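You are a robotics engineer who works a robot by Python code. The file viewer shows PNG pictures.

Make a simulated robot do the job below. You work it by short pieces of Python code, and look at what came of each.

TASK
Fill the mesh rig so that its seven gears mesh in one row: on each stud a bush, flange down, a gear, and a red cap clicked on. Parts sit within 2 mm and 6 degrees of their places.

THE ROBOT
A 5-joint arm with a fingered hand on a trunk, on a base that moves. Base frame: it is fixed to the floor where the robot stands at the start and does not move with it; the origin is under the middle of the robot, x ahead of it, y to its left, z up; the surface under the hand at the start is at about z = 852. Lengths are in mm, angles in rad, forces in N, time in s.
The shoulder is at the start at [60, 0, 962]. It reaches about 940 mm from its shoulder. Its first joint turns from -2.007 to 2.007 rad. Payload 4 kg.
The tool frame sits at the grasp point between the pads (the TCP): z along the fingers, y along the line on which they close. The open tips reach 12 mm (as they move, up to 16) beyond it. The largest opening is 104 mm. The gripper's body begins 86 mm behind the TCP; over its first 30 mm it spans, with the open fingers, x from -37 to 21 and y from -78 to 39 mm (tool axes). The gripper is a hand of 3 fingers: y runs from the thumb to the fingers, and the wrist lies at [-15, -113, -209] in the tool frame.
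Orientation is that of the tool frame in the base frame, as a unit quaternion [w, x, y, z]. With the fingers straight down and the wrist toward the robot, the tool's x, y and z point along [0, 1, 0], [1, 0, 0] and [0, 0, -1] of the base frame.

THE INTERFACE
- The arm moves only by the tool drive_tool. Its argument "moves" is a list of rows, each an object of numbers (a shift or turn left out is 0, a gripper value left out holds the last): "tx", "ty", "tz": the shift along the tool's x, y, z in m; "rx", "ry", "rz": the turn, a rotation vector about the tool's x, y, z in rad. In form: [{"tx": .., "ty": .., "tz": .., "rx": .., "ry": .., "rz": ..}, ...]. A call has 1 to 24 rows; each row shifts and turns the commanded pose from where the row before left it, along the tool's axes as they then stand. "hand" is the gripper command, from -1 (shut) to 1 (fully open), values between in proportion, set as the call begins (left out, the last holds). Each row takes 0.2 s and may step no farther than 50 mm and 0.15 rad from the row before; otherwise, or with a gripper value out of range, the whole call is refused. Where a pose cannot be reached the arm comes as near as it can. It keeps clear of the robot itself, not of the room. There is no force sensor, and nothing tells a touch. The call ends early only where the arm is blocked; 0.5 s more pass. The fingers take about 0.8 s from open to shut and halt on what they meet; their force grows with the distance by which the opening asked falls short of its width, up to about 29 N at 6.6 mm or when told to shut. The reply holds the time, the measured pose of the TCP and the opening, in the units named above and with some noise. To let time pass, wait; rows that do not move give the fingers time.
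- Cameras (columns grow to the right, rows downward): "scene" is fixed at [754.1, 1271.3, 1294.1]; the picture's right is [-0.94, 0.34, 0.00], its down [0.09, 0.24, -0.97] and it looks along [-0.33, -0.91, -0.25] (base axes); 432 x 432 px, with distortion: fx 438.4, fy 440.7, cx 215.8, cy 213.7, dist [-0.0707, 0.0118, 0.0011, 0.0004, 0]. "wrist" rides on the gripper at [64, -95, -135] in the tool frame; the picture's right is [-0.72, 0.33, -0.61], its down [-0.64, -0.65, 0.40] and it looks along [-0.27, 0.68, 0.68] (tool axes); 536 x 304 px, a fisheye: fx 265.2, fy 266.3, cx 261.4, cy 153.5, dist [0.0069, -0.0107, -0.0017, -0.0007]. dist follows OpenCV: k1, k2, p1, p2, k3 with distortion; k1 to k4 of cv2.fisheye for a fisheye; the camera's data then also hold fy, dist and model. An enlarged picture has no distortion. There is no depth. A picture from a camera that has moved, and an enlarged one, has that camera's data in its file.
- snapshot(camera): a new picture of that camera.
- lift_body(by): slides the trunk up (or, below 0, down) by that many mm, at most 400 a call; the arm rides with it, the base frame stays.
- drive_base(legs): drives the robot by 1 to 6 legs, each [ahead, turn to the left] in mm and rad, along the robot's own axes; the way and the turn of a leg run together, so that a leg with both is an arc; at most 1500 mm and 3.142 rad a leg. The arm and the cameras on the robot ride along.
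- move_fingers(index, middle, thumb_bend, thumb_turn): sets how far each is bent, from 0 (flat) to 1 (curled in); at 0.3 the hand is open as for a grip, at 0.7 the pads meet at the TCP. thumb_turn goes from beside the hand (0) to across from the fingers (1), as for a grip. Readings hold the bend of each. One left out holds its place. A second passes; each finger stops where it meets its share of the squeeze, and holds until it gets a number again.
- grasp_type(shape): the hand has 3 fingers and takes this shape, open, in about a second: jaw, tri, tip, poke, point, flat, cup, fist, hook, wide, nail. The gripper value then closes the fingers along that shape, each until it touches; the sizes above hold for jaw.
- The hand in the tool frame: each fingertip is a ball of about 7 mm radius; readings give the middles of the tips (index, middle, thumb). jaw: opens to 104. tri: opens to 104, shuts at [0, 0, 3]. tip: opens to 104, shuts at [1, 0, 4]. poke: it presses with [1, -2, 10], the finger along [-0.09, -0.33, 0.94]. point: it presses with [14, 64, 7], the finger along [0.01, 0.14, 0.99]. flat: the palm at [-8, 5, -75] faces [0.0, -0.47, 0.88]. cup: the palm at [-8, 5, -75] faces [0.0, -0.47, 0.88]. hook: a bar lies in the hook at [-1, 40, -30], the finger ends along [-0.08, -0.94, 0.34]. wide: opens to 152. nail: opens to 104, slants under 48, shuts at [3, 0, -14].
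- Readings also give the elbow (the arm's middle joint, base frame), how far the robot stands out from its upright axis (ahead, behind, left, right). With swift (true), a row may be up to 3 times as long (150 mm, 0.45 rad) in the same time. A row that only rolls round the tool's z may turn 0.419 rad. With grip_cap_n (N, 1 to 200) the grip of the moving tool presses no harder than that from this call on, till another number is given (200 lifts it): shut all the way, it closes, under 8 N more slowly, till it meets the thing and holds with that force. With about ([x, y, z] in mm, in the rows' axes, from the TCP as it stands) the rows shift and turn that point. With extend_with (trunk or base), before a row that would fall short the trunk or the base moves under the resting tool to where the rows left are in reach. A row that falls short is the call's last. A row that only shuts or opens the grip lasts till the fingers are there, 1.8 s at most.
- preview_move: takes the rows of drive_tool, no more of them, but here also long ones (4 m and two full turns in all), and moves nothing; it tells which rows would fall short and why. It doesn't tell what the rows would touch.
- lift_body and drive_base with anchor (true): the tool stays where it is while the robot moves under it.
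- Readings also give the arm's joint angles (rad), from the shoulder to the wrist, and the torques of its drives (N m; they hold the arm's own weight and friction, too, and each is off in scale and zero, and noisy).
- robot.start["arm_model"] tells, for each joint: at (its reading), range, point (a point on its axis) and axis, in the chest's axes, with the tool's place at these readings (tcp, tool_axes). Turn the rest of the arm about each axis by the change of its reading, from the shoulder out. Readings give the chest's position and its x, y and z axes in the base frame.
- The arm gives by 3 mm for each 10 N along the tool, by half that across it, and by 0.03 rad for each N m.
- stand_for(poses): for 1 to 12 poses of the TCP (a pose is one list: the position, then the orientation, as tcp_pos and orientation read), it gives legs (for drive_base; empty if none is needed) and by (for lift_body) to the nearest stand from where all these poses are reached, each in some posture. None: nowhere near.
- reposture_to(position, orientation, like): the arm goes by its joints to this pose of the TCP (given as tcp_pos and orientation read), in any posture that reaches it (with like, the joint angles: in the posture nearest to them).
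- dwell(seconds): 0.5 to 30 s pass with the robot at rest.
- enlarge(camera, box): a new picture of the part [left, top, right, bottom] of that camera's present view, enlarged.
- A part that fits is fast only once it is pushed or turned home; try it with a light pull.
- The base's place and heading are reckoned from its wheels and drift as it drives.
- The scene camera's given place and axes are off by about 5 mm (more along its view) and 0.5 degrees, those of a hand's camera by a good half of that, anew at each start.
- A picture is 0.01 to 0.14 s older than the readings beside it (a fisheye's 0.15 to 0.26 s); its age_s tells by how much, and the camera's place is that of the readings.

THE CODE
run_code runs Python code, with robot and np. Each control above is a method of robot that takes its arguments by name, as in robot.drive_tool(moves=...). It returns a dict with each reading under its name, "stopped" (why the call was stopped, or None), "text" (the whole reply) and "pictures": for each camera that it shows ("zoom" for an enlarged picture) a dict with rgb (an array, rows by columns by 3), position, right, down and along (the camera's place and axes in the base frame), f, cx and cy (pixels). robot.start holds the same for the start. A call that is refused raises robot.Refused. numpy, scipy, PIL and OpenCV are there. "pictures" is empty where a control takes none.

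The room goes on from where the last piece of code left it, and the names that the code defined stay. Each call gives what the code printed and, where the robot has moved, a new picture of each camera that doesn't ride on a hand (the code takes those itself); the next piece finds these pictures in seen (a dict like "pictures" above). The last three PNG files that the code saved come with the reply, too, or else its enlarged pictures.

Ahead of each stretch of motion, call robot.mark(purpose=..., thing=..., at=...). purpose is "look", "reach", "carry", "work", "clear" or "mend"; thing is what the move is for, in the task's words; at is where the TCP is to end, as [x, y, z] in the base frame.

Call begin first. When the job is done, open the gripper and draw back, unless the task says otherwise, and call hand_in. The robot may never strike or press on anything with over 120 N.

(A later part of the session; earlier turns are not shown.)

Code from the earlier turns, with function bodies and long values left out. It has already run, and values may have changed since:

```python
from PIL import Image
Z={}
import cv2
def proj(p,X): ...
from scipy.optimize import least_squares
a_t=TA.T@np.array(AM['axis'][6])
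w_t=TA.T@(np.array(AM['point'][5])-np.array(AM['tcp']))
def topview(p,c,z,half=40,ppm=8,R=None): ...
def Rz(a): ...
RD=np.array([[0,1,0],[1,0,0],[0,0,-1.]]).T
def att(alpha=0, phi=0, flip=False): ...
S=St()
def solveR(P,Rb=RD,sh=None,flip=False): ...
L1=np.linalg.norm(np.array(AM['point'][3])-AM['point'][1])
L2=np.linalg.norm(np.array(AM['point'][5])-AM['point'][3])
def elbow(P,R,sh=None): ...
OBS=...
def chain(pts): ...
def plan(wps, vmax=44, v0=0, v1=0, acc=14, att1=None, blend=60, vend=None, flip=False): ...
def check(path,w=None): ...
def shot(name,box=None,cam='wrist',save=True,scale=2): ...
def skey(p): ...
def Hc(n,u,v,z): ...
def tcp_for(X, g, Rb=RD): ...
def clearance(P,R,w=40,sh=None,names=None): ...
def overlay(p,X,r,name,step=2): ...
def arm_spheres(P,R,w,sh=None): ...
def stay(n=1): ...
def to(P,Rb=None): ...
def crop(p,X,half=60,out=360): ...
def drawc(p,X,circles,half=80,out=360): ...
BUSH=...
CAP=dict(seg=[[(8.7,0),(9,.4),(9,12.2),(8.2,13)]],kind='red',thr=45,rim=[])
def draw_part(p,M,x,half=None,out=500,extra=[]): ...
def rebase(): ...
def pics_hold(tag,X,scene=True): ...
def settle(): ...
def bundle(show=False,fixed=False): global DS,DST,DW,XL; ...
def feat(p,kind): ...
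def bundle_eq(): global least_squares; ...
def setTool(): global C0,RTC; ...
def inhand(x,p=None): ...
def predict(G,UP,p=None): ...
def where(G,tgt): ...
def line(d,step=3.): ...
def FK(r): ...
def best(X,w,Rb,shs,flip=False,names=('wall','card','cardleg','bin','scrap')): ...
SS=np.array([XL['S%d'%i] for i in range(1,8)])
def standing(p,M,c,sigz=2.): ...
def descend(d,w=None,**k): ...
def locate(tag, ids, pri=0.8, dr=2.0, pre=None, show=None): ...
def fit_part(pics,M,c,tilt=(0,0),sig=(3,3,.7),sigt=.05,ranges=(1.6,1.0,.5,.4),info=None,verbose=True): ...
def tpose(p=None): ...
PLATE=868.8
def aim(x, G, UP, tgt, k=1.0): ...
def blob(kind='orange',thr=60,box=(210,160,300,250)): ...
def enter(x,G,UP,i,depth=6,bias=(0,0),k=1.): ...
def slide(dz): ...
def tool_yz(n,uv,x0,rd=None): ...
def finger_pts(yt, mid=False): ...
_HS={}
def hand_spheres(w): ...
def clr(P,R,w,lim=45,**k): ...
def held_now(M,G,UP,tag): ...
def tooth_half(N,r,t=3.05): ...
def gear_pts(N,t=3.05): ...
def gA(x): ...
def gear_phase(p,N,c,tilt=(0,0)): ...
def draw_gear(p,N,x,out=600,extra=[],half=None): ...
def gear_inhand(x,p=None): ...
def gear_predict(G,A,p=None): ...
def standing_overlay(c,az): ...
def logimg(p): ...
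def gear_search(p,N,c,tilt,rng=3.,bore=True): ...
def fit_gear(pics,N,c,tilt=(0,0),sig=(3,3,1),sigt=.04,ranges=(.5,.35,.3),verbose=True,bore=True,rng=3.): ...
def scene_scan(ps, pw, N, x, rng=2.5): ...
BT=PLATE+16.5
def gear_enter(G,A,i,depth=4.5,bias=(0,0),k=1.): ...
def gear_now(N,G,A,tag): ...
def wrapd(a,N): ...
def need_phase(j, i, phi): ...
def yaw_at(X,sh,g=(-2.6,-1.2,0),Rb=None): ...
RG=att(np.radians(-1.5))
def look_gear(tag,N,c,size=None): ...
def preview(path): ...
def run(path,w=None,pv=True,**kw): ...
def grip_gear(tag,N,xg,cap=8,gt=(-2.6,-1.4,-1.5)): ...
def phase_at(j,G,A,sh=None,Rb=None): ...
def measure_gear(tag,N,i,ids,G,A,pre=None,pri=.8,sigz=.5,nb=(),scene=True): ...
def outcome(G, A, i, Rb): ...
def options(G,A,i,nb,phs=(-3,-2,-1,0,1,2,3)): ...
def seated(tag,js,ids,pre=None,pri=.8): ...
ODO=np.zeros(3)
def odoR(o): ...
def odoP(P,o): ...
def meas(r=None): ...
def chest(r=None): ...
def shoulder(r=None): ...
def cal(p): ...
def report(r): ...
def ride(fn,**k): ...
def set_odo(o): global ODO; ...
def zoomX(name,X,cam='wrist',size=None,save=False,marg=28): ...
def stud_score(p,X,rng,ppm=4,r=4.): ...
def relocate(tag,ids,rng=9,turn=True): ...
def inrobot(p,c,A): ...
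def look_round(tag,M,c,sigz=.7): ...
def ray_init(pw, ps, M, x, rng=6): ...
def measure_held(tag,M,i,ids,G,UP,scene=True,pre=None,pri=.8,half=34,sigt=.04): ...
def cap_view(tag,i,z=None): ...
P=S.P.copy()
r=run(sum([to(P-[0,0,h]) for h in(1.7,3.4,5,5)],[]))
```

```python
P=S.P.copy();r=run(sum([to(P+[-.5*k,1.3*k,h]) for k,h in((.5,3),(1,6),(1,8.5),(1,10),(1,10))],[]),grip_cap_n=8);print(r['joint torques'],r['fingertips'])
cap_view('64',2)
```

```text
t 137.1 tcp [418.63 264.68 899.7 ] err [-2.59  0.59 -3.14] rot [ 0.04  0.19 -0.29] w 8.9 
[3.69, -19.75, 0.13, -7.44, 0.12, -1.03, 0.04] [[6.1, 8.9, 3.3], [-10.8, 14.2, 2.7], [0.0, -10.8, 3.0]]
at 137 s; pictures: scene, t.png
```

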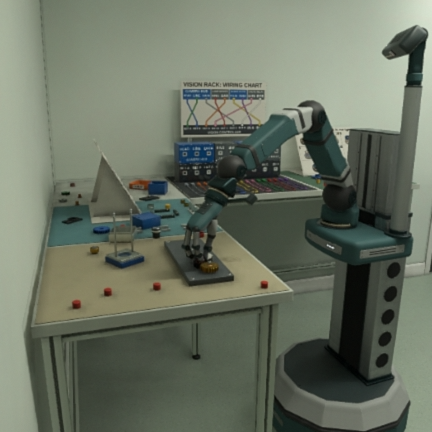

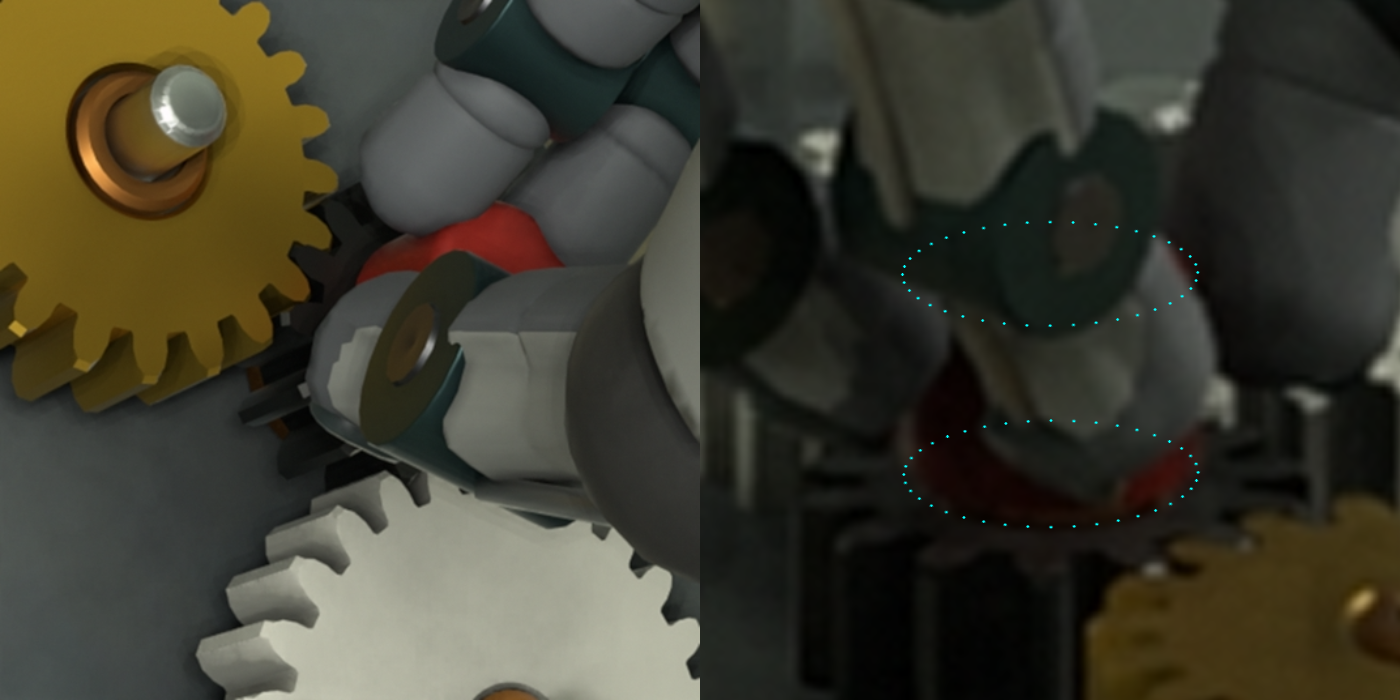

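```python
robot.mark(purpose='clear',thing='red cap',at=[230,190,985])
run(stay(1),w=31)
path=plan([S.P+[0,0,70],(225,175,985)],blend=45,att1=RD);print(check(path),len(path));run(path)
s=shot('s65',[172,228,244,300],'scene',save=False);c=np.array([*SS[1,:2],BT]);Image.fromarray(drawc(s,c+[0,0,0],[(c,9),(c+[0,0,13],9)],110,1000)).save('t.png')
xs=fit_part([s],CAP,c,sig=(3,.05,3),sigt=.05)
```

```text
t 138.3 tcp [419.93 263.38 901.2 ] err [-1.29 -0.71 -1.64] rot [ 0.04  0.19 -0.29] w 33.5 
{'rig': 19} 9
t 140.6 tcp [223.59 174.17 983.3 ] err [-1.41 -0.83 -1.7 ] rot [ 0.03 -0.16 -0.17] w 32.6 
fit [422.83 254.88 886.13] tilt [-3.99  0.71] n [39] sd [0.23 0.05 0.16 1.68 1.71] cam [0. 0. 0.] cost 2.7
at 141 s; pictures: scene, t.png
```

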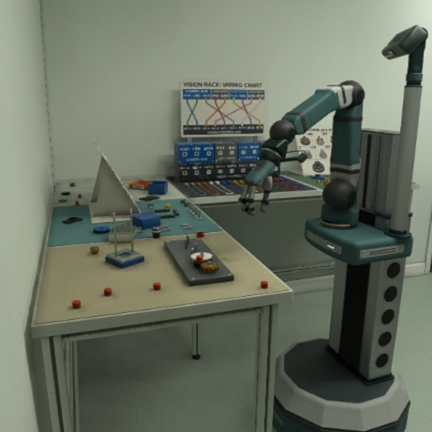

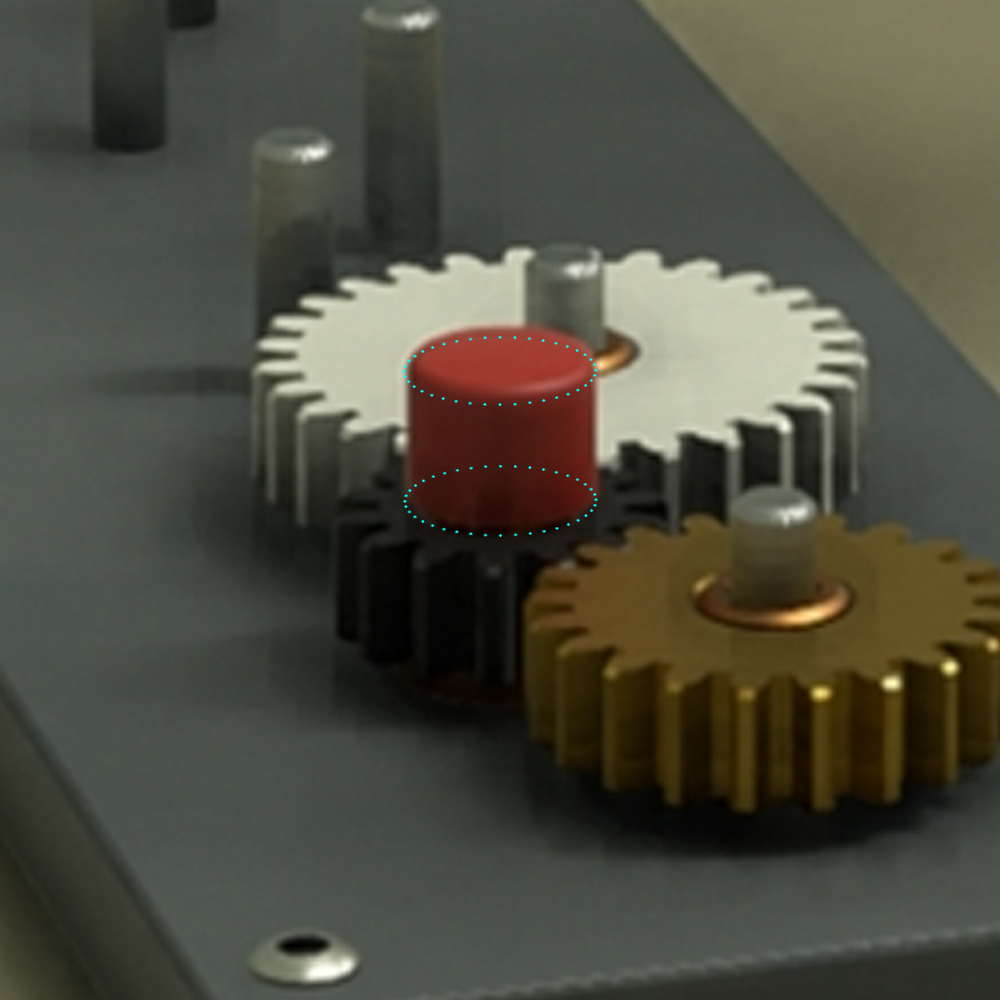

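```python
def table(X,g,w,als,phs=(0,),flip=False,xy=(292,-273),zs=range(1140,1480,40)):
    for ph in phs:
        s=f'  ph{ph}: '
        for al in als:
            Rb=att(np.radians(al),np.radians(ph));b=(-1e9,)
            for z in zs:
                sh=np.array([*xy,z],float);P=np.array(X,float)
                for _ in range(3): R=solveR(P,Rb,sh,flip);P=np.array(X)-R@np.array(g)
                c=clearance(P,R,w,sh,('wall','card','cardleg'))
                if 'reach' not in c and min(c.values())>b[0]: b=(min(c.values()),z,c)
            s+=f'a{al}:'+(f'w{b[2]["wall"]:.0f}/c{min(b[2]["card"],b[2]["cardleg"]):.0f}@{b[1]}' if len(b)>1 else '-')+'  '
        print(s)
gb=(-3.5,-9.5,2.5)
print('B4');table((683.6,-622.6,863),gb,(1,-36),(10,14,18,22,26),(-6,0,6))
print('B4 flip');table((683.6,-622.6,863),gb,(1,-36),(6,10,14,18),(-4,4),True)
print('B5');table((664.4,-768,863),gb,(1,-36),(10,14,18,22,26,30),(-6,0,6))
print('green centred');table((723.5,-856,860),(-2.6,-1.4,3.5),50,(-4,0,4,8),(-6,0,6))
print('green off');table((723.5,-856,860),(-2.6,-22,2),(3,-54),(0,4,8,12),(-6,0,6))
print('grey centred');table((740,-708,860),(-2.6,-1.4,3.5),46,(-4,0,4,8),(-12,-6,0,6,12))
print('grey off');table((740,-708,860),(-2.6,-20,2),(3,-50),(-4,0,4,8),(-6,0,6))
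print('brown');table((577,-812,860),(-2.6,-1.4,3.5),60,(-2,2,6),(-6,0,6));table((577,-812,860),(-2.6,-26,2),(3,-62),(2,6,10),(0,))
```

```text
B4
  ph-6: a10:w43/c-2@1420  a14:w39/c10@1420  a18:w34/c23@1420  a22:w30/c31@1260  a26:w26/c34@1140  
  ph0: a10:w51/c-7@1420  a14:w47/c5@1420  a18:w44/c16@1420  a22:w40/c27@1420  a26:w37/c37@1380  
  ph6: a10:w64/c-17@1420  a14:w62/c-7@1420  a18:w62/c2@1420  a22:w63/c9@1420  a26:w53/c14@1420  
B4 flip
  ph-4: a6:w4/c27@1140  a10:w17/c25@1140  a14:w30/c24@1140  a18:w44/c22@1140  
  ph4: a6:w-6/c36@1140  a10:w5/c36@1140  a14:w17/c36@1140  a18:w28/c37@1140  
B5
  ph-6: a10:w58/c-12@1380  a14:w54/c-2@1380  a18:w49/c8@1340  a22:w44/c17@1340  a26:w39/c26@1340  a30:w35/c33@1300  
  ph0: a10:w69/c-17@1380  a14:w66/c-8@1380  a18:w63/c0@1340  a22:w60/c8@1340  a26:w58/c15@1340  a30:w56/c19@1300  
  ph6: a10:w85/c-27@1380  a14:w82/c-20@1380  a18:w74/c-13@1380  a22:w66/c-6@1340  a26:w59/c-1@1340  a30:w55/c1@1340  
green centred
  ph-6: a-4:w12/c-9@1300  a0:w10/c-0@1300  a4:w8/c7@1300  a8:w4/c6@1140  
  ph0: a-4:w18/c-12@1300  a0:w16/c-4@1300  a4:w15/c4@1300  a8:w13/c10@1260  
  ph6: a-4:w25/c-18@1300  a0:w24/c-9@1300  a4:w23/c-1@1300  a8:w23/c5@1300  
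green off
  ph-6: a0:w-3/c-0@1180  a4:w-7/c1@1140  a8:w-11/c3@1140  a12:w-16/c1@1140  
  ph0: a0:w8/c-1@1260  a4:w4/c4@1260  a8:w1/c3@1180  a12:w-2/c-0@1180  
  ph6: a0:w21/c-7@1260  a4:w19/c-2@1260  a8:w17/c1@1260  a12:w17/c-1@1220  
grey centred
  ph-12: a-4:w-5/c-3@1220  a0:w-8/c1@1140  a4:w-11/c12@1140  a8:w-14/c22@1140  
  ph-6: a-4:w1/c2@1340  a0:w-1/c1@1140  a4:w-4/c12@1140  a8:w-7/c22@1140  
  ph0: a-4:w5/c-1@1380  a0:w3/c4@1220  a4:w1/c9@1140  a8:w-0/c19@1140  
  ph6: a-4:w11/c-6@1380  a0:w10/c3@1380  a4:w9/c10@1260  a8:w8/c12@1140  
  ph12: a-4:w16/c-14@1380  a0:w16/c-5@1380  a4:w17/c4@1380  a8:w18/c12@1380  
grey off
  ph-6: a-4:w-9/c1@1140  a0:w-13/c11@1140  a4:w-18/c20@1140  a8:w-23/c29@1140  
  ph0: a-4:w-1/c1@1180  a0:w-5/c7@1140  a4:w-9/c16@1140  a8:w-13/c25@1140  
  ph6: a-4:w9/c2@1380  a0:w6/c6@1220  a4:w3/c8@1140  a8:w1/c16@1140  
brown
  ph-6: a-2:w162/c-20@1140  a2:w160/c-15@1140  a6:w157/c-10@1140  
  ph0: a-2:w169/c-16@1140  a2:w168/c-10@1140  a6:w167/c-4@1140  
  ph6: a-2:w177/c-13@1140  a2:w177/c-7@1140  a6:w171/c-0@1140  
  ph0: a2:w158/c-4@1140  a6:w156/c3@1140  a10:w153/c13@1140
at 141 s; pictures: none, as the robot has not moved
```

```python
def _point():
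    s=chain([((14,63,0),7.5),((13,59,-15),9),((12,49,-38),10),((9,30.5,-79),10)])+chain([((-11,0,-35),9),((-11,5,-22),10),((-13,30,-30),11),((-15,32,-79),10)])
    s+=chain([((0,-5,-25),9),((0,-25,-25),11),((0,-38,-51),13),((-2,-30,-74),18),((-3,-21,-92),15)])
    for x in(-18,2): s+=chain([((x,24,-84),14),((x,-50,-131),23)])
    s+=chain([((-15,-65,-145),34),((-15,-87,-175),33),((-15,-113,-209),39)])+chain([((67,-103,-144),14),((69,-109,-151),14)])
    return np.array(s)
_HS['point']=_point()
_hs=hand_spheres
def hand_spheres(w): return _HS['point'] if isinstance(w,str) else _hs(w)
gp=(14,63,0)
for nm,X in[('grey',(740,-708,865)),('green',(723.5,-856,865)),('brown',(577,-812,865)),('mid',(665,-790,865)),('mid2',(640,-850,865))]:
    print(nm);table(X,gp,'point',(10,15,20,25,30),(-6,0),zs=(1340,))
sh=np.array([292,-273,1340.])
print('level grip clearance; columns x=',list(range(520,741,30)))
for y in range(-800,-1001,-25):
    s=f'{y}: '
    for x_ in range(520,741,30):
        P=np.array([x_,y,862.5]);c=clearance(P,solveR(P,RG,sh),56,sh,('wall','card','cardleg'));s+=' %4.0f'%min(c.values()) if 'reach' not in c else '    -'
    print(s)
```

```text
grey
  ph-6: a10:w41/c-6@1340  a15:w40/c6@1340  a20:w39/c23@1340  a25:w35/c42@1340  a30:w28/c62@1340  
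  ph0: a10:w42/c-7@1340  a15:w41/c5@1340  a20:w40/c21@1340  a25:w39/c38@1340  a30:w35/c55@1340  
green
  ph-6: a10:w51/c-2@1340  a15:w50/c17@1340  a20:w48/c33@1340  a25:w44/c38@1340  a30:-  
  ph0: a10:w52/c-5@1340  a15:w51/c14@1340  a20:w50/c31@1340  a25:w49/c40@1340  a30:-  
brown
  ph-6: a10:w199/c-12@1340  a15:w198/c-15@1340  a20:w196/c-14@1340  a25:w192/c-13@1340  a30:w186/c-1@1340  
  ph0: a10:w200/c-10@1340  a15:w200/c-2@1340  a20:w196/c-0@1340  a25:w188/c3@1340  a30:w179/c6@1340  
mid
  ph-6: a10:w112/c-38@1340  a15:w111/c-39@1340  a20:w110/c-30@1340  a25:w105/c-6@1340  a30:w99/c21@1340  
  ph0: a10:w113/c-38@1340  a15:w113/c-39@1340  a20:w112/c-36@1340  a25:w110/c-14@1340  a30:w105/c9@1340  
mid2
  ph-6: a10:w134/c-5@1340  a15:w133/c8@1340  a20:w132/c25@1340  a25:w127/c27@1340  a30:w121/c23@1340  
  ph0: a10:w135/c-8@1340  a15:w135/c3@1340  a20:w134/c19@1340  a25:w130/c37@1340  a30:w120/c50@1340  
level grip clearance; columns x= [520, 550, 580, 610, 640, 670, 700, 730]
-800:    -6  -10  -23  -35  -39  -32  -24   -3
-825:    -3    7   -8  -24  -33  -33  -24   -3
-850:    -1   20    6   -8  -12  -24  -24   -5
-875:    12   27   21   13    4   -9  -17   -9
-900:    35   45   41   32   18    3  -11    -
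-925:    60   67   60   45   29   11    -    -
-950:    85   88   71   54   32    -    -    -
-975:   110   96   75    -    -    -    -    -
-1000:   113    -    -    -    -    -    -    -
at 141 s; pictures: none, as the robot has not moved
```

```python
import inspect
p=shot('s66',cam='scene')
```

```text
at 141 s; pictures: s66.png
```

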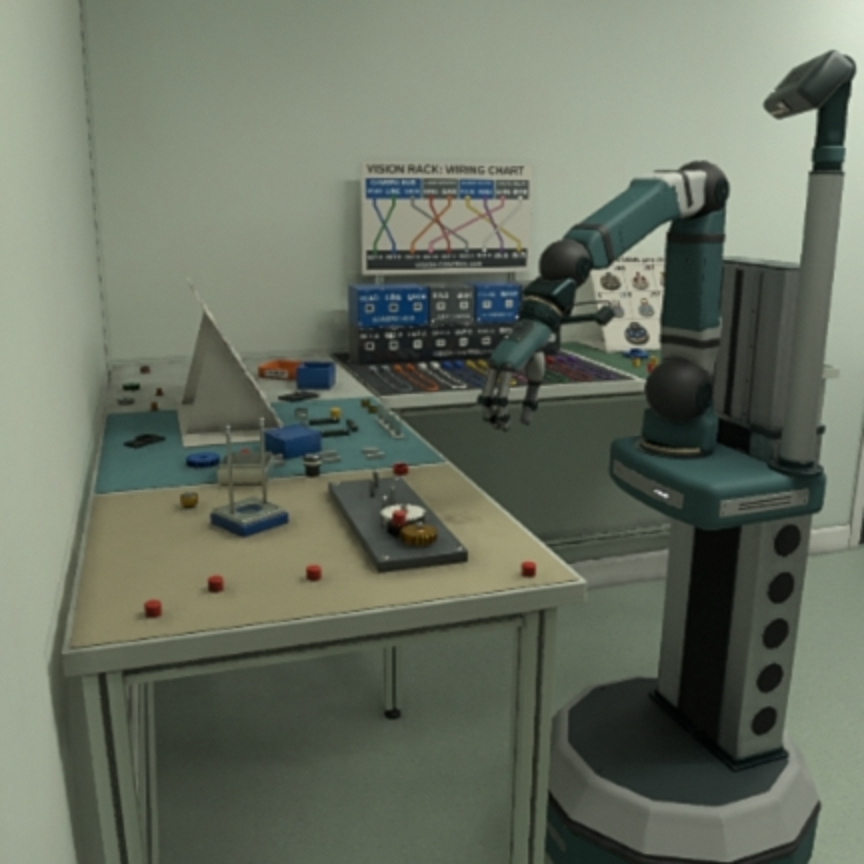

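```python
print(Hc('s66',393,715,0),L1,L2,w_t,a_t,list(OBS))
print(S.r['robot x, y, heading'],shoulder(),chest()[0])
print({k:v for k,v in S.r.items() if k not in('pictures','text')})
shot('s66u',[0,290,300,432],'scene',scale=2)
def sim(p,legs,n=30):
    x,y,h=p;out=[]
    for a,t in legs:
        for k in range(n):
            x+=a/n*np.cos(h+t/n/2);y+=a/n*np.sin(h+t/n/2);h+=t/n;out.append((x,y,h))
    return np.array(out)
def basecl(T):
    col=np.array([[-40,135],[-40,-135],[-200,135],[-200,-135]]);wh=np.array([[x,s*326] for x in np.linspace(-100,100,9) for s in(1,-1)]+[[300*np.cos(a),300*np.sin(a)] for a in np.linspace(0,6.283,48)])
    m=[1e9]*3
    for x,y,h in T:
        R=Rz(h)[:2,:2];c=col@R.T+[x,y];w=wh@R.T+[x,y]
        m[0]=min(m[0],np.min(213+.046*(c[:,1]+272)-c[:,0]));m[1]=min(m[1],np.min(c[:,1]+571));m[2]=min(m[2],np.min(np.linalg.norm(np.maximum(np.abs(w-[154,-638])-21,0),axis=1)))
    return np.round(m)
c0,A0=chest();p0=(c0[0],c0[1],np.arctan2(A0[1,0],A0[0,0]))
for xe in (0,50,100,140):
    ye=-270+.046*(232-xe)
    s=least_squares(lambda v:sim(p0,[[v[0],-v[1]],[v[0],v[1]-.046-p0[2]]])[-1,:2]-[xe,ye],[200,1.2]);v=s.x
    legs=[[v[0],-v[1]],[v[0],v[1]-.046-p0[2]],[232-xe,0]];print(xe,np.round(legs,3).tolist(),basecl(sim(p0,legs)),basecl(sim(p0,legs[:2])))
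```

```text
[ 155.72 -635.73    0.  ] 341.38257131845495 356.56173378532924 [ -15.1  -113.52 -209.22] [-0.   0.6  0.8] ['wall', 'card', 'cardleg', 'rods', 'jig', 'tray', 'bluebox', 'lensY', 'lensK', 'tubes', 'bin', 'scrap', 'rig', 'bars']
[-239.4, -0.6, 0.01] (array([-177.88,    0.06,  960.7 ]), np.float64(0.006783614271788005)) [-237.88   -0.34  960.7 ]
{'stopped': None, 'time_s': 140.6, 'tcp_pos': [219.9, 172.7, 983.3], 'orientation': [0.001, 0.564, 0.826, 0.001], 'width': 32.6, 'shape': 'jaw', 'bend': [0.58, 0.58, 0.57, 1.0], 'fingertips': [[6.7, 22.8, 2.5], [-10.1, 23.1, 3.8], [-0.4, -24.0, 3.2]], 'joint angles': [-0.365, -0.159, 0.0, 2.15, 0.0, 0.501, 0.002], 'joint torques': [0.15, -7.99, 0.07, -6.04, 0.22, -0.52, 0.15], 'elbow': [-194.0, -7.5, 1302.3], "joints allow a turn about the tool's z of": [0.0, 0.0], 'trunk travel left (down, up)': [-475.0, 515.0], 'robot x, y, heading': [-239.4, -0.6, 0.01], 'stands out': [525.0, 286.0, 326.0, 326.0], 'chest position': [-241.5, -2.0, 960.7], 'chest axes': [[1.0, 0.0072, 0.0], [-0.0072, 1.0, -0.0001], [0.0, 0.0001, 1.0]], 'odo': array([ 3.69,  1.39, -0.  ])}
0 [[196.533, -1.643], [196.533, 1.59], [232.0, 0.0]] [ 21. 168.  23.] [198. 179.  55.]
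50 [[212.122, -1.461], [212.122, 1.408], [182.0, 0.0]] [ 21. 168.  23.] [185. 176.  25.]
100 [[229.778, -1.312], [229.778, 1.259], [132.0, 0.0]] [ 21. 168.  18.] [153. 174.  18.]
140 [[244.999, -1.212], [244.999, 1.159], [92.0, 0.0]] [ 21. 168.  16.] [113. 172.  16.]
at 141 s; pictures: s66u.png
```

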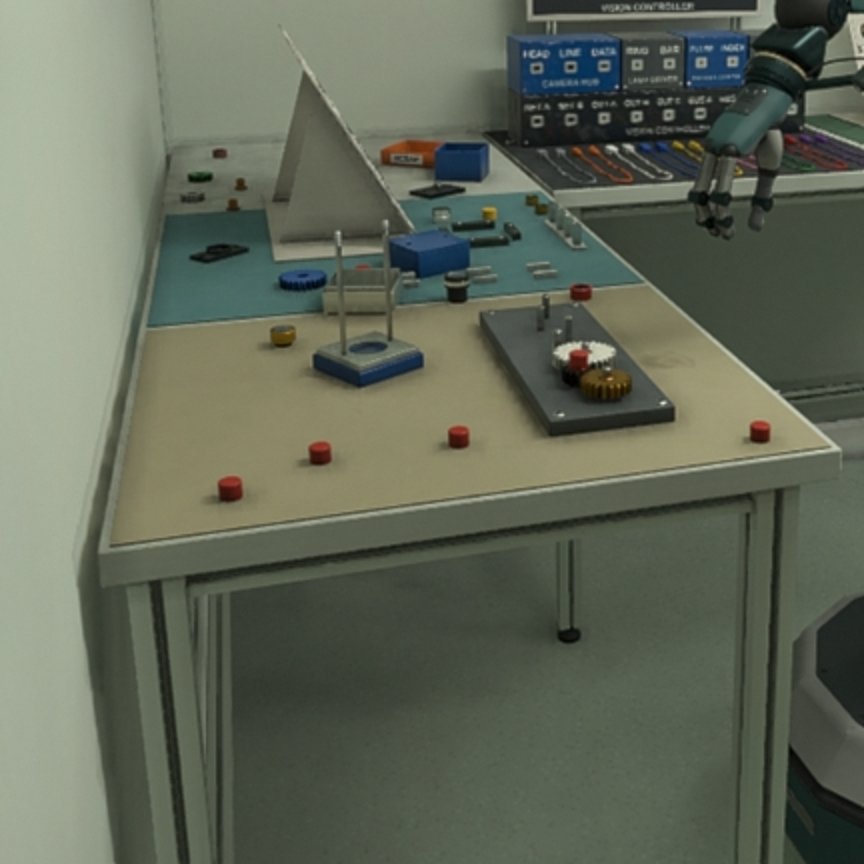

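```python
robot.mark(purpose='reach',thing='bush',at=[465,-930,872])
ride(robot.lift_body,by=378)
c0,A0=chest();p0=(c0[0],c0[1],np.arctan2(A0[1,0],A0[0,0]))
xe=15;ye=-268+.046*(232-xe)
v=least_squares(lambda v:sim(p0,[[v[0],-v[1]],[v[0],v[1]-.046-p0[2]]])[-1,:2]-[xe,ye],[200,1.2]).x
legs=[[float(v[0]),float(-v[1])],[float(v[0]),float(v[1]-.046-p0[2])]];print(legs,basecl(sim(p0,legs)))
r=ride(robot.drive_base,legs=legs);print(r['text'])
settle();shot('w67')
```

```text
t 145.5 tcp [ 224.49  173.57 1359.8 ] err [-0.91 -2.53 -4.2 ] rot [ 0.09 -0.06 -0.17] w 32.6 
base [-239.4, -0.6, 0.01] shoulder (array([-177.48,    1.16, 1339.7 ]), np.float64(0.006783614271788005))
[[200.38540602708827, -1.5824933656432973], [200.38540602708827, 1.5297097513715092]] [196. 180.  44.]
t 153.6 tcp [ 491.37 -121.25 1362.5 ] err [-2.44 -1.27 -2.3 ] rot [-0.   -0.   -0.27] w 32.6 
base [16.0, -261.6, -0.071] shoulder (array([  79.07, -264.59, 1340.5 ]), np.float64(-0.06736356821024976))
time_s: 153.6
tcp_pos: [487.8, -122.6, 1362.5]
orientation: [0.0, 0.595, 0.804, 0.0]
width: 32.6
shape: jaw
bend: [0.58, 0.58, 0.57, 1.0]
fingertips: [[6.7, 22.8, 2.5], [-10.1, 23.1, 3.8], [-0.4, -24.0, 3.2]]
joint angles: [-0.365, -0.157, 0.0, 2.149, 0.0, 0.503, 0.0]
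joint torques: [0.34, -8.0, 0.35, -6.07, 0.13, -0.69, 0.16]
elbow: [61.1, -271.4, 1680.1]
trunk travel left (down, up): [-853.0, 137.0]
robot x, y, heading: [16.0, -261.6, -0.071]
stands out: [525.0, 286.0, 326.0, 326.0]
chest position: [15.7, -262.1, 1340.5]
chest axes: [[0.9978, -0.0669, 0.0003], [0.0669, 0.9978, 0.0], [-0.0003, 0.0, 1.0]]
cut short: leg 1
t 154.1 tcp [ 491.87 -121.35 1362.3 ] err [-1.94 -1.37 -2.5 ] rot [-0.   -0.   -0.27] w 32.6
at 154 s; pictures: scene, w67.png
```

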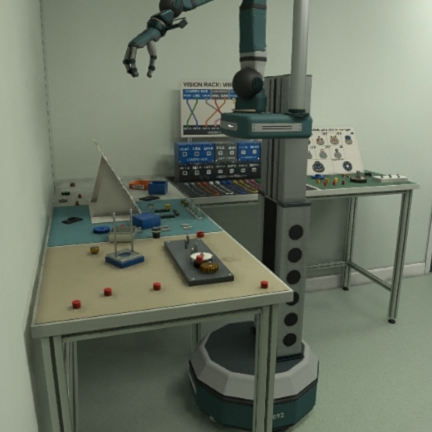

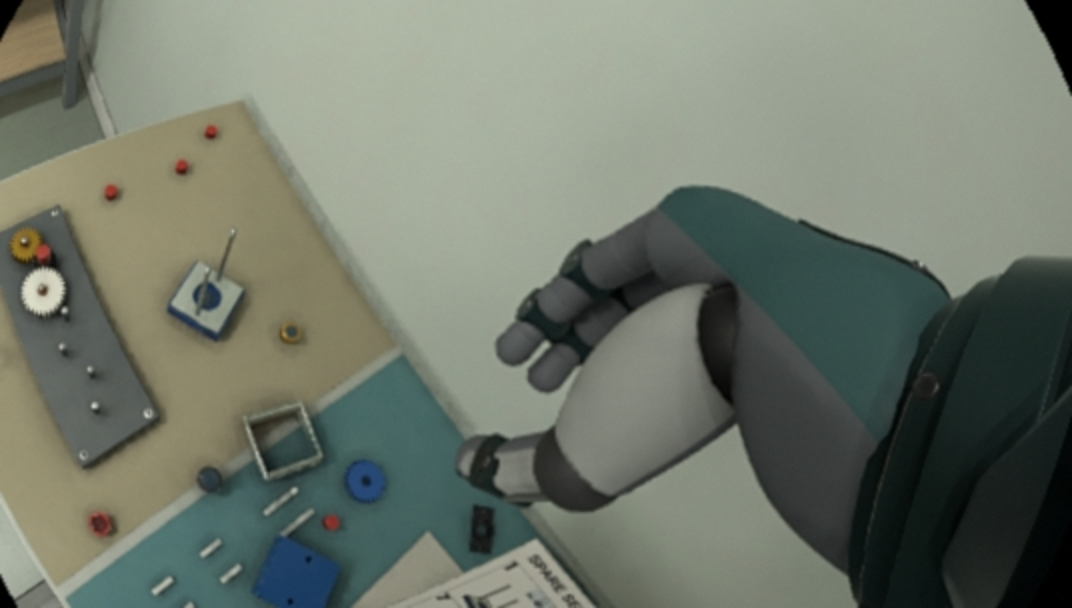

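```python
pts={'S2':np.r_[SS[1,:2],899],'S4':SS[3],'S5':SS[4],'S6':SS[5],'S7':SS[6],'blue':[625.3,-193.7,864.5],'cap6':[553,-202.5,865.5],'cap3':[549,314,865.5],'cap4':[662,306,865.5]}
ims=[]
for k,X in pts.items():
    p=zoomX('w67'+k,X,size=50);X=np.array(X,float)
    im=topview(cal(p),X,X[2],half=25,ppm=6).copy();cv2.drawMarker(im,(150,150),(255,255,0),cv2.MARKER_CROSS,14,1);cv2.putText(im,k,(4,16),0,.6,(255,255,0),1);ims.append(im)
ims.append(ims[0]*0)
Image.fromarray(np.vstack([np.hstack(ims[:5]),np.hstack(ims[5:])])).save('t.png')
shot('s67',cam='scene',save=False)
X,rr=arm_spheres(*meas(),S.w);p=shot('s67a',[110,0,290,180],'scene',save=False);overlay(p,X,rr,'t2')
```

```text
at 154 s; pictures: t.png, t2.png
```

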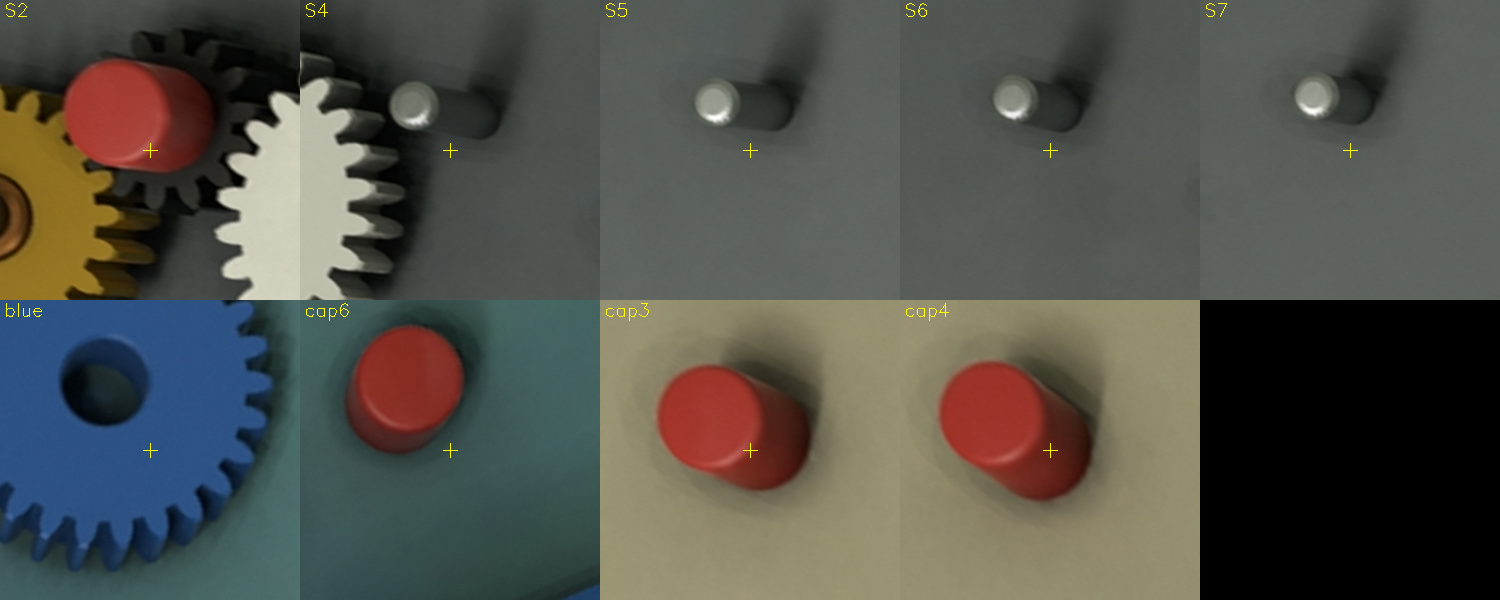

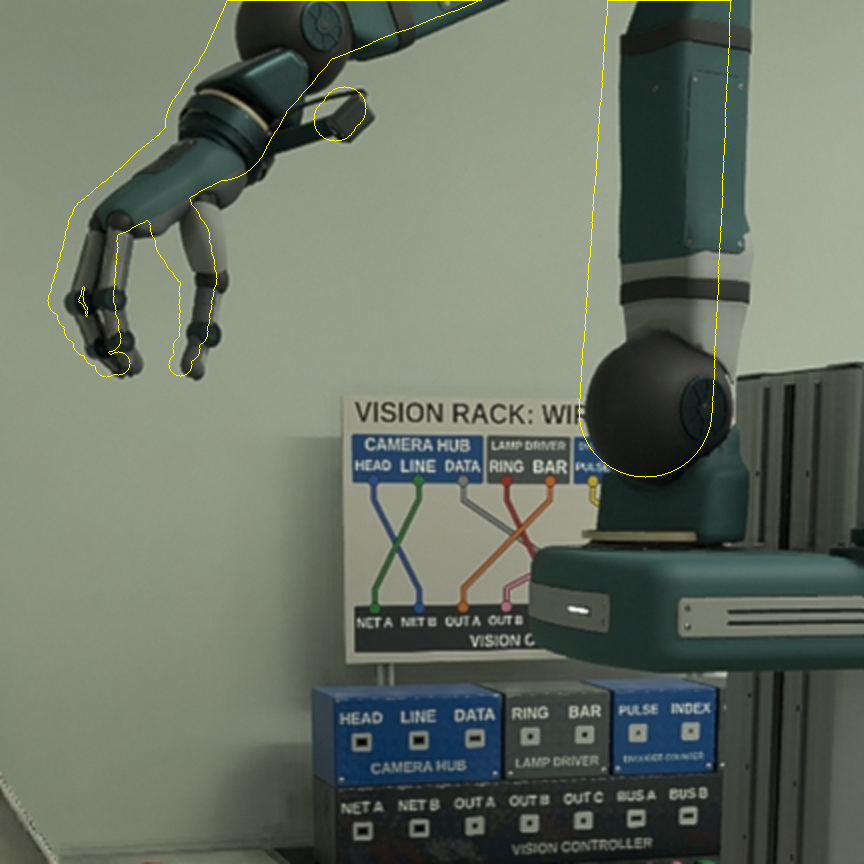

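```python
off={'S2':(6.3,5.3),'S4':(7.3,6),'S5':(8,5.5),'S6':(8.7,5.8),'S7':(9.2,5.5),'blue':(11.3,7.5),'cap6':(12,6.7),'cap3':(5.5,6.8)}
def fix_odo(A,B,sig=None):
    A=np.array(A,float);B=np.array(B,float)
    s=least_squares(lambda x:np.concatenate([(odoP(a,x)-b)[:2] for a,b in zip(A,B)]),np.zeros(3),x_scale=[1,1,.01]);x=s.x;print('fix',x[:2],np.degrees(x[2]),np.round(s.fun,1))
    set_odo(np.r_[(Rz(x[2])@np.r_[ODO[:2],0])[:2]+x[:2],ODO[2]+x[2]])
fix_odo([np.array(pts[k],float)+[*off[k],0] for k in off],[pts[k] for k in off])
c0,A0=chest();p0=(c0[0],c0[1],np.arctan2(A0[1,0],A0[0,0]));print(p0)
X,rr=arm_spheres(*meas(),S.w);overlay(Z['s67a'],X,rr,'t2')
for legs in ([[224,.034]],[[100,.06],[124,-.027]]):
    T=sim(p0,legs);print(legs,T[-1],basecl(T))
p=shot('s67b',[170,290,330,432],'scene',save=False)
q=cal(p);im=p['rgb'].copy()
for z in (20,120,200):
    a=np.linspace(0,6.283,60);uv=proj(q,np.c_[p0[0]+293*np.cos(a),p0[1]+293*np.sin(a),z+0*a]);cv2.polylines(im,[uv.astype(np.int32)],True,(255,255,0),1)
Image.fromarray(im).save('t.png')
```

```text
fix [-7.55 -5.35] -0.6418001921482195 [-0.3 -0.3 -0.2  0.5  0.1  0.2  0.4  0.3  0.5  0.2 -0.3 -0.4  0.3 -0.4 -0.4 -0.2]
odo [-3.85 -4.  ] -0.6656502087342613
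(np.float64(7.202338593789833), np.float64(-261.3981207302562), np.float64(-0.07917045203173498))
[[224, 0.034]] [ 230.76 -275.31   -0.05] [ 22. 163.  17.]
[[100, 0.06], [124, -0.027]] [ 231.   -270.36   -0.05] [ 22. 168.  22.]
at 154 s; pictures: t2.png, t.png
```

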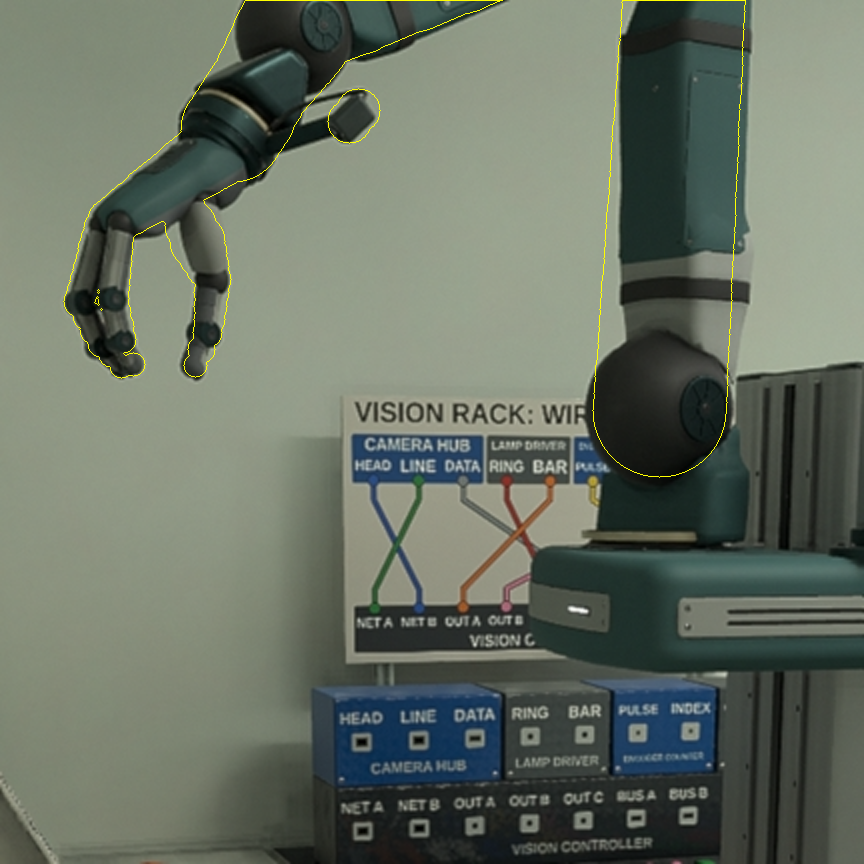

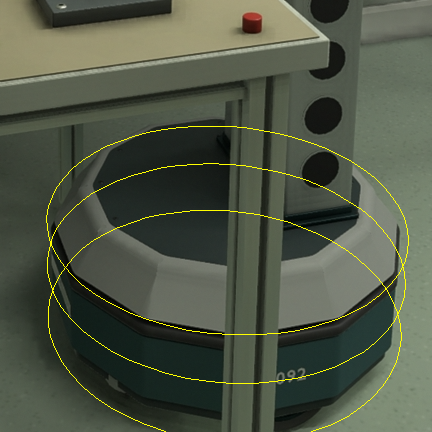

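```python
r=ride(robot.drive_base,legs=[[100,.062],[122,-.025]]);print(r['text'][-200:])
settle();shot('w68')
c0,A0=chest();p0=(c0[0],c0[1],np.arctan2(A0[1,0],A0[0,0]));print(p0,basecl([p0]))
```

```text
t 156.5 tcp [ 701.8  -119.66 1360.8 ] err [ 0.67 -3.59 -4.1 ] rot [-0.   -0.   -0.27] w 32.6 
base [239.7, -264.7, -0.035] shoulder (array([ 290.68, -271.32, 1340.6 ]), np.float64(-0.04202362173249798))
ading: [239.7, -264.7, -0.035]
stands out: [527.0, 286.0, 326.0, 326.0]
chest position: [239.7, -266.8, 1340.6]
chest axes: [[0.9995, -0.0304, -0.001], [0.0304, 0.9995, -0.0002], [0.001, 0.0002, 1.0]]
t 157.0 tcp [ 699.6  -119.63 1362.  ] err [-1.53 -3.56 -2.9 ] rot [-0.   -0.   -0.18] w 32.6 
(np.float64(230.33034989746292), np.float64(-268.89082195664525), np.float64(-0.04142088549423376)) [ 22. 169.  24.]
at 157 s; pictures: scene, w68.png
```

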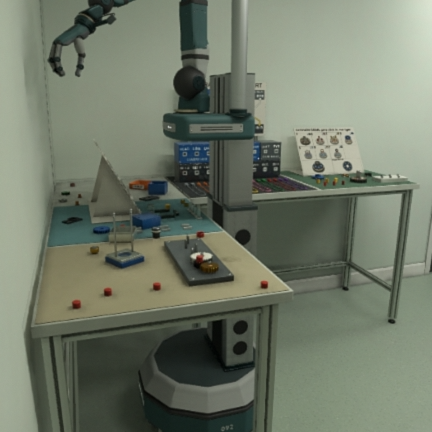

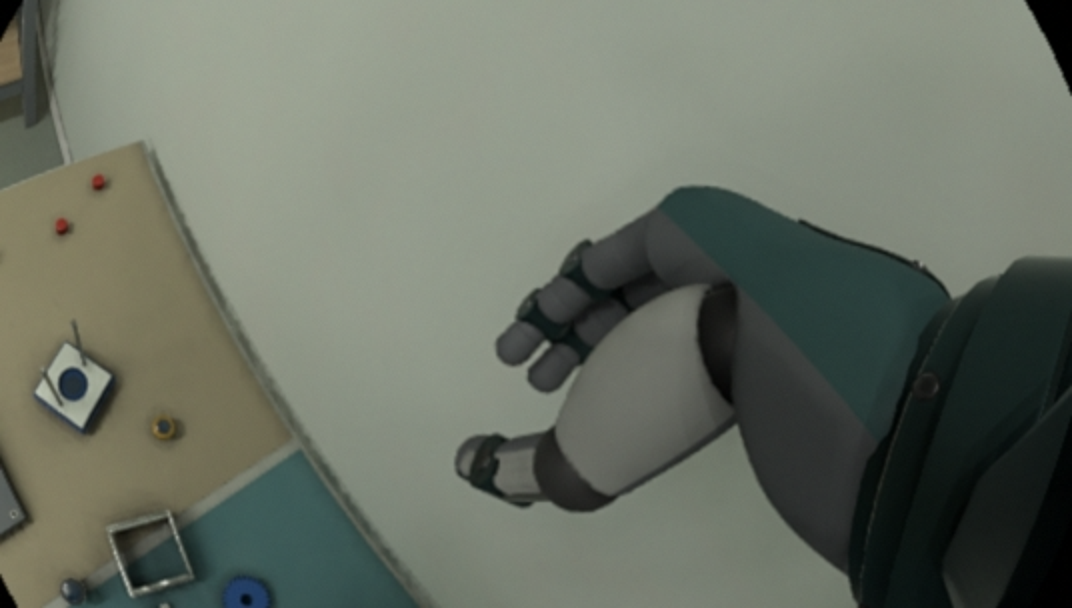

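```python
ims=[]
pw=shot('w68wide',[0,100,60,304],save=False)
for k,X in pts.items():
    X=np.array(X,float);p=zoomX('w68'+k,X,size=50) if k in('blue','cap4') else pw
    im=topview(cal(p),X,X[2],half=25,ppm=6).copy();cv2.drawMarker(im,(150,150),(255,255,0),cv2.MARKER_CROSS,14,1);cv2.putText(im,k,(4,16),0,.6,(255,255,0),1);ims.append(im)
ims.append(ims[0]*0)
Image.fromarray(np.vstack([np.hstack(ims[:5]),np.hstack(ims[5:])])).save('t.png')
sh=shoulder()[0]
FAR=dict(B4=(683.6,-622.6),B5=(664.4,-768),B6=(509,-975),B7=(464.5,-930),grey=(740,-708),green=(723.5,-856),brown=(577,-812),cap7=(574,-907))
for k in('B7','B6','cap7'):
    for al in(-2,0,4):
        Rb=att(np.radians(al));P=tcp_for([*FAR[k],852.5],[-3.3,-1.5,16],Rb);R=solveR(P,Rb);W,E=elbow(P,R);print(k,al,P,np.linalg.norm(W-sh).round(),clr(P,R,30,lim=70))
for i in(1,4,5,6,7):
    Rb=RD;P=tcp_for([*SS[i-1,:2],PLATE+8],[-3.3,-1.5,16],Rb);R=solveR(P,Rb);W,E=elbow(P,R);print(i,P,np.linalg.norm(W-sh).round(),'yaw',np.degrees(np.arctan2(R[1,1],R[0,1])).round(1),clr(P,R,30,lim=70))
```

```text
B7 -2 [ 467.93 -930.12  868.54] 621.0 {'card': 67, 'scrap': 23}
B7 0 [ 468.06 -930.67  868.5 ] 627.0 {'scrap': 23}
B7 4 [ 468.33 -931.75  868.36] 638.0 {'scrap': 23}
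B6 -2 [ 512.43 -974.97  868.54] 672.0 {'scrap': 62}
B6 0 [ 512.59 -975.51  868.5 ] 678.0 {'scrap': 62}
B6 4 [ 512.9  -976.58  868.36] 690.0 {'scrap': 63}
cap7 -2 [ 577.4  -906.57  868.54] 635.0 {'card': 47}
cap7 0 [ 577.62 -907.09  868.5 ] 640.0 {'card': 53}
cap7 4 [ 578.06 -908.11  868.36] 652.0 {'card': 64}
1 [404.25 288.2  892.8 ] 516.0 yaw 77.0 {'rig': 10}
4 [416.74 178.07 892.8 ] 426.0 yaw 72.4 {'rig': 5}
5 [394.14 142.54 892.8 ] 393.0 yaw 73.9 {'rig': -1}
6 [411.89 102.49 892.8 ] 367.0 yaw 69.8 {'rig': 4}
7 [394.9  65.2 892.8] 337.0 yaw 70.3 {'rig': -1}
at 157 s; pictures: t.png
```

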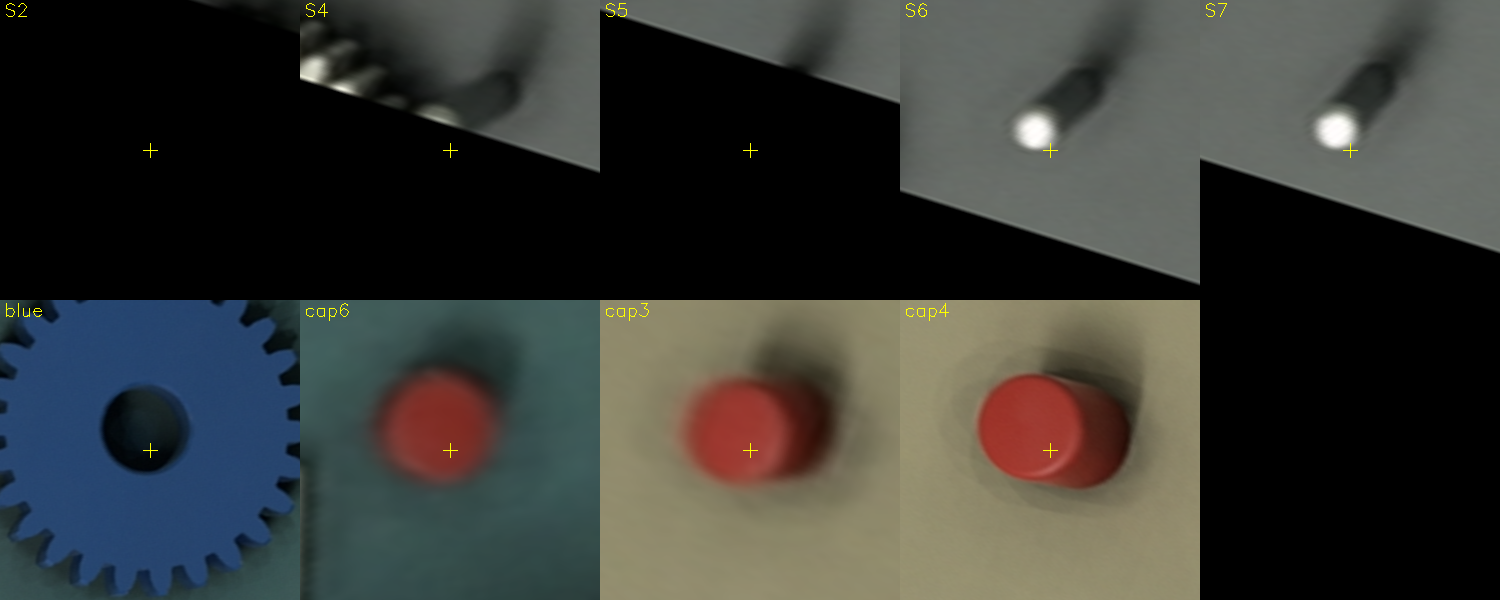

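```python
set_odo(ODO+[-3.3,-2,0])
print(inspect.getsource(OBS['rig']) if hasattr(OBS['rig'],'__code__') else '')
S.Rb=RD
path=plan([[700,-400,1330],[640,-640,1240]],vmax=48,blend=200)
print(len(path),check(path,30))
run(path,w=30);settle();shot('w69')
```

```text
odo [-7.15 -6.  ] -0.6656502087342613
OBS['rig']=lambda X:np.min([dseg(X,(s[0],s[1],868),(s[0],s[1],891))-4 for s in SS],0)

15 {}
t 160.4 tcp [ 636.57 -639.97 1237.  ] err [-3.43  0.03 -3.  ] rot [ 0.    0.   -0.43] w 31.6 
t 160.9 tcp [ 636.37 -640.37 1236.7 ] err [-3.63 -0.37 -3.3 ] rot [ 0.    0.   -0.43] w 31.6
at 161 s; pictures: scene, w69.png
```

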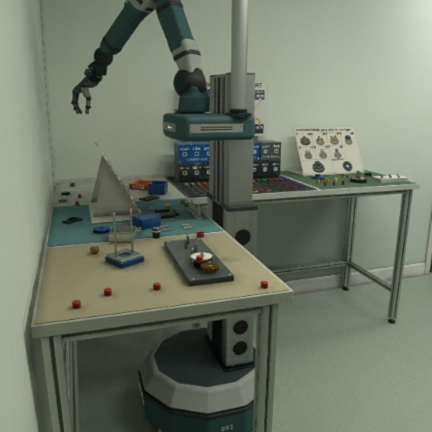

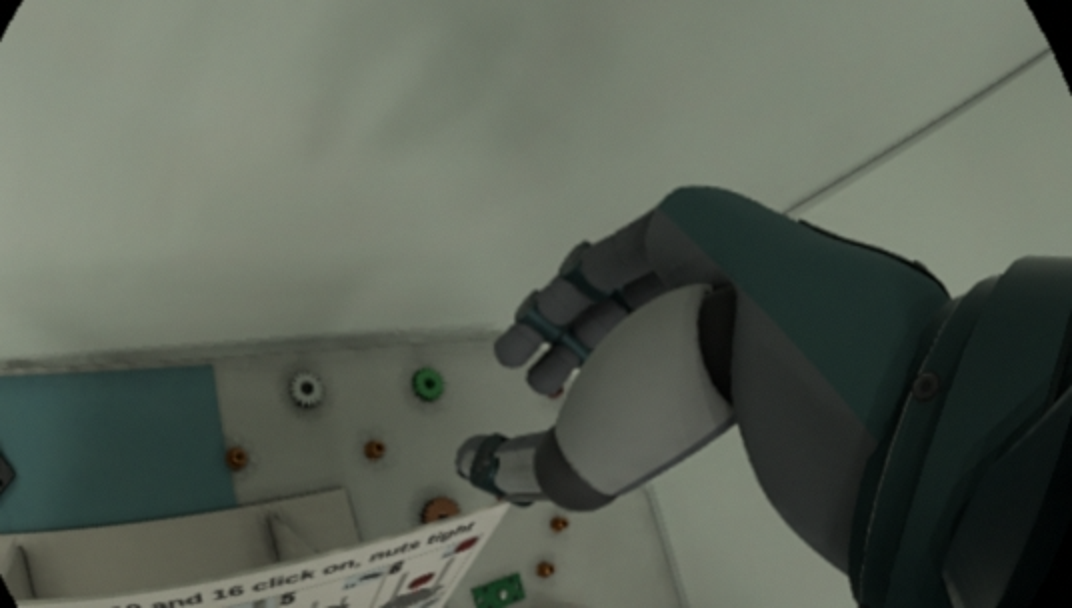

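```python
g={'B4':Hc('w69',237,459,858),'B5':Hc('w69',374,450,858),'B6':Hc('w69',559,524,858),'B7':Hc('w69',545,570,858),'grey':Hc('w69',306,389,864),'green':Hc('w69',428,384,864),'brown':Hc('w69',440,514,864)}
for k in g: print(k,g[k],FAR[k])
ims=[];XF={}
for k in('B4','B5','B6','B7'):
    c=np.r_[g[k][:2],852.3];p=zoomX('w69'+k,c+[0,0,7],size=50)
    try:
        x=fit_part([p],BUSH,c,sig=(4,4,.3),sigt=.002,ranges=(4.5,2.5,1.2,.6,.4));XF[k]=x;ims.append(draw_part(p,BUSH,x,out=350))
    except Exception as e: print(k,e);ims.append(crop(p,c,100,350))
for k,N in(('grey',16),('green',18),('brown',23)):
    c=np.r_[g[k][:2],864.3];p=zoomX('w69'+k,c,size=50);print(k,gear_phase(p,N,c)[2:])
    x=fit_gear([p],N,c,sig=(3,3,.5),sigt=.002,rng=5);XF[k]=x;ims.append(draw_gear(p,N,x,350,half=N+14))
ims.append(ims[0]*0)
Image.fromarray(np.vstack([np.hstack(ims[:4]),np.hstack(ims[4:])])).save('t.png')
p=shot('w69wide',[60,140,330,304],scale=1)
im=topview(cal(p),[640,-780],852.3,half=260,ppm=2).copy();Image.fromarray(im).save('t2.png')
```

```text
B4 [ 682.56 -621.44  858.  ] (683.6, -622.6)
B5 [ 664.1  -767.36  858.  ] (664.4, -768)
B6 [ 511.9  -981.04  858.  ] (509, -975)
B7 [ 466.42 -934.56  858.  ] (464.5, -930)
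grey [ 738.81 -707.51  864.  ] (740, -708)
green [ 723.04 -853.8   864.  ] (723.5, -856)
brown [ 578.58 -817.61  864.  ] (577, -812)
fit [ 683.13 -622.04  852.32] tilt [ 0.01 -0.01] n [105, 13] sd [0.06 0.07 0.3  0.11 0.11] cam [-0.  0. -0.] cost 13.0
fit [ 663.52 -769.27  852.26] tilt [-0.01 -0.  ] n [102] sd [0.08 0.16 0.3  0.11 0.11] cam [0. 0. 0.] cost 2.1
fit [ 510.85 -982.25  852.24] tilt [-0.    0.01] n [87] sd [0.12 0.29 0.3  0.11 0.11] cam [0. 0. 0.] cost 4.8
fit [ 465.53 -936.52  852.25] tilt [-0.01  0.  ] n [94] sd [0.12 0.26 0.3  0.11 0.11] cam [0. 0. 0.] cost 3.5
grey (17, np.float64(0.046580480469895186))
gear [ 738.43 -709.39  864.17] tilt [ 0.01 -0.01] phase 16.1 score 0.93 n [150] of 192 grow 0.11 sd [0.12 0.18 0.48 0.11 0.11 0.08] cost 12.2
green (18, np.float64(0.10850704101172565))
gear [ 722.62 -857.1   864.27] tilt [0.01 0.01] phase 0.57 score 0.8 n [164] of 210 grow 0.11 sd [0.1  0.31 0.48 0.1  0.11 0.09] cost 25.6
brown (20, np.float64(0.020354666428865718))
gear [ 573.71 -818.93  864.34] tilt [-0.02  0.  ] phase 3.99 score 0.12 n [77] of 255 grow 0.07 sd [0.06 0.29 0.49 0.11 0.11 0.1 ] cost 15.2
at 161 s; pictures: t.png, w69wide.png, t2.png
```

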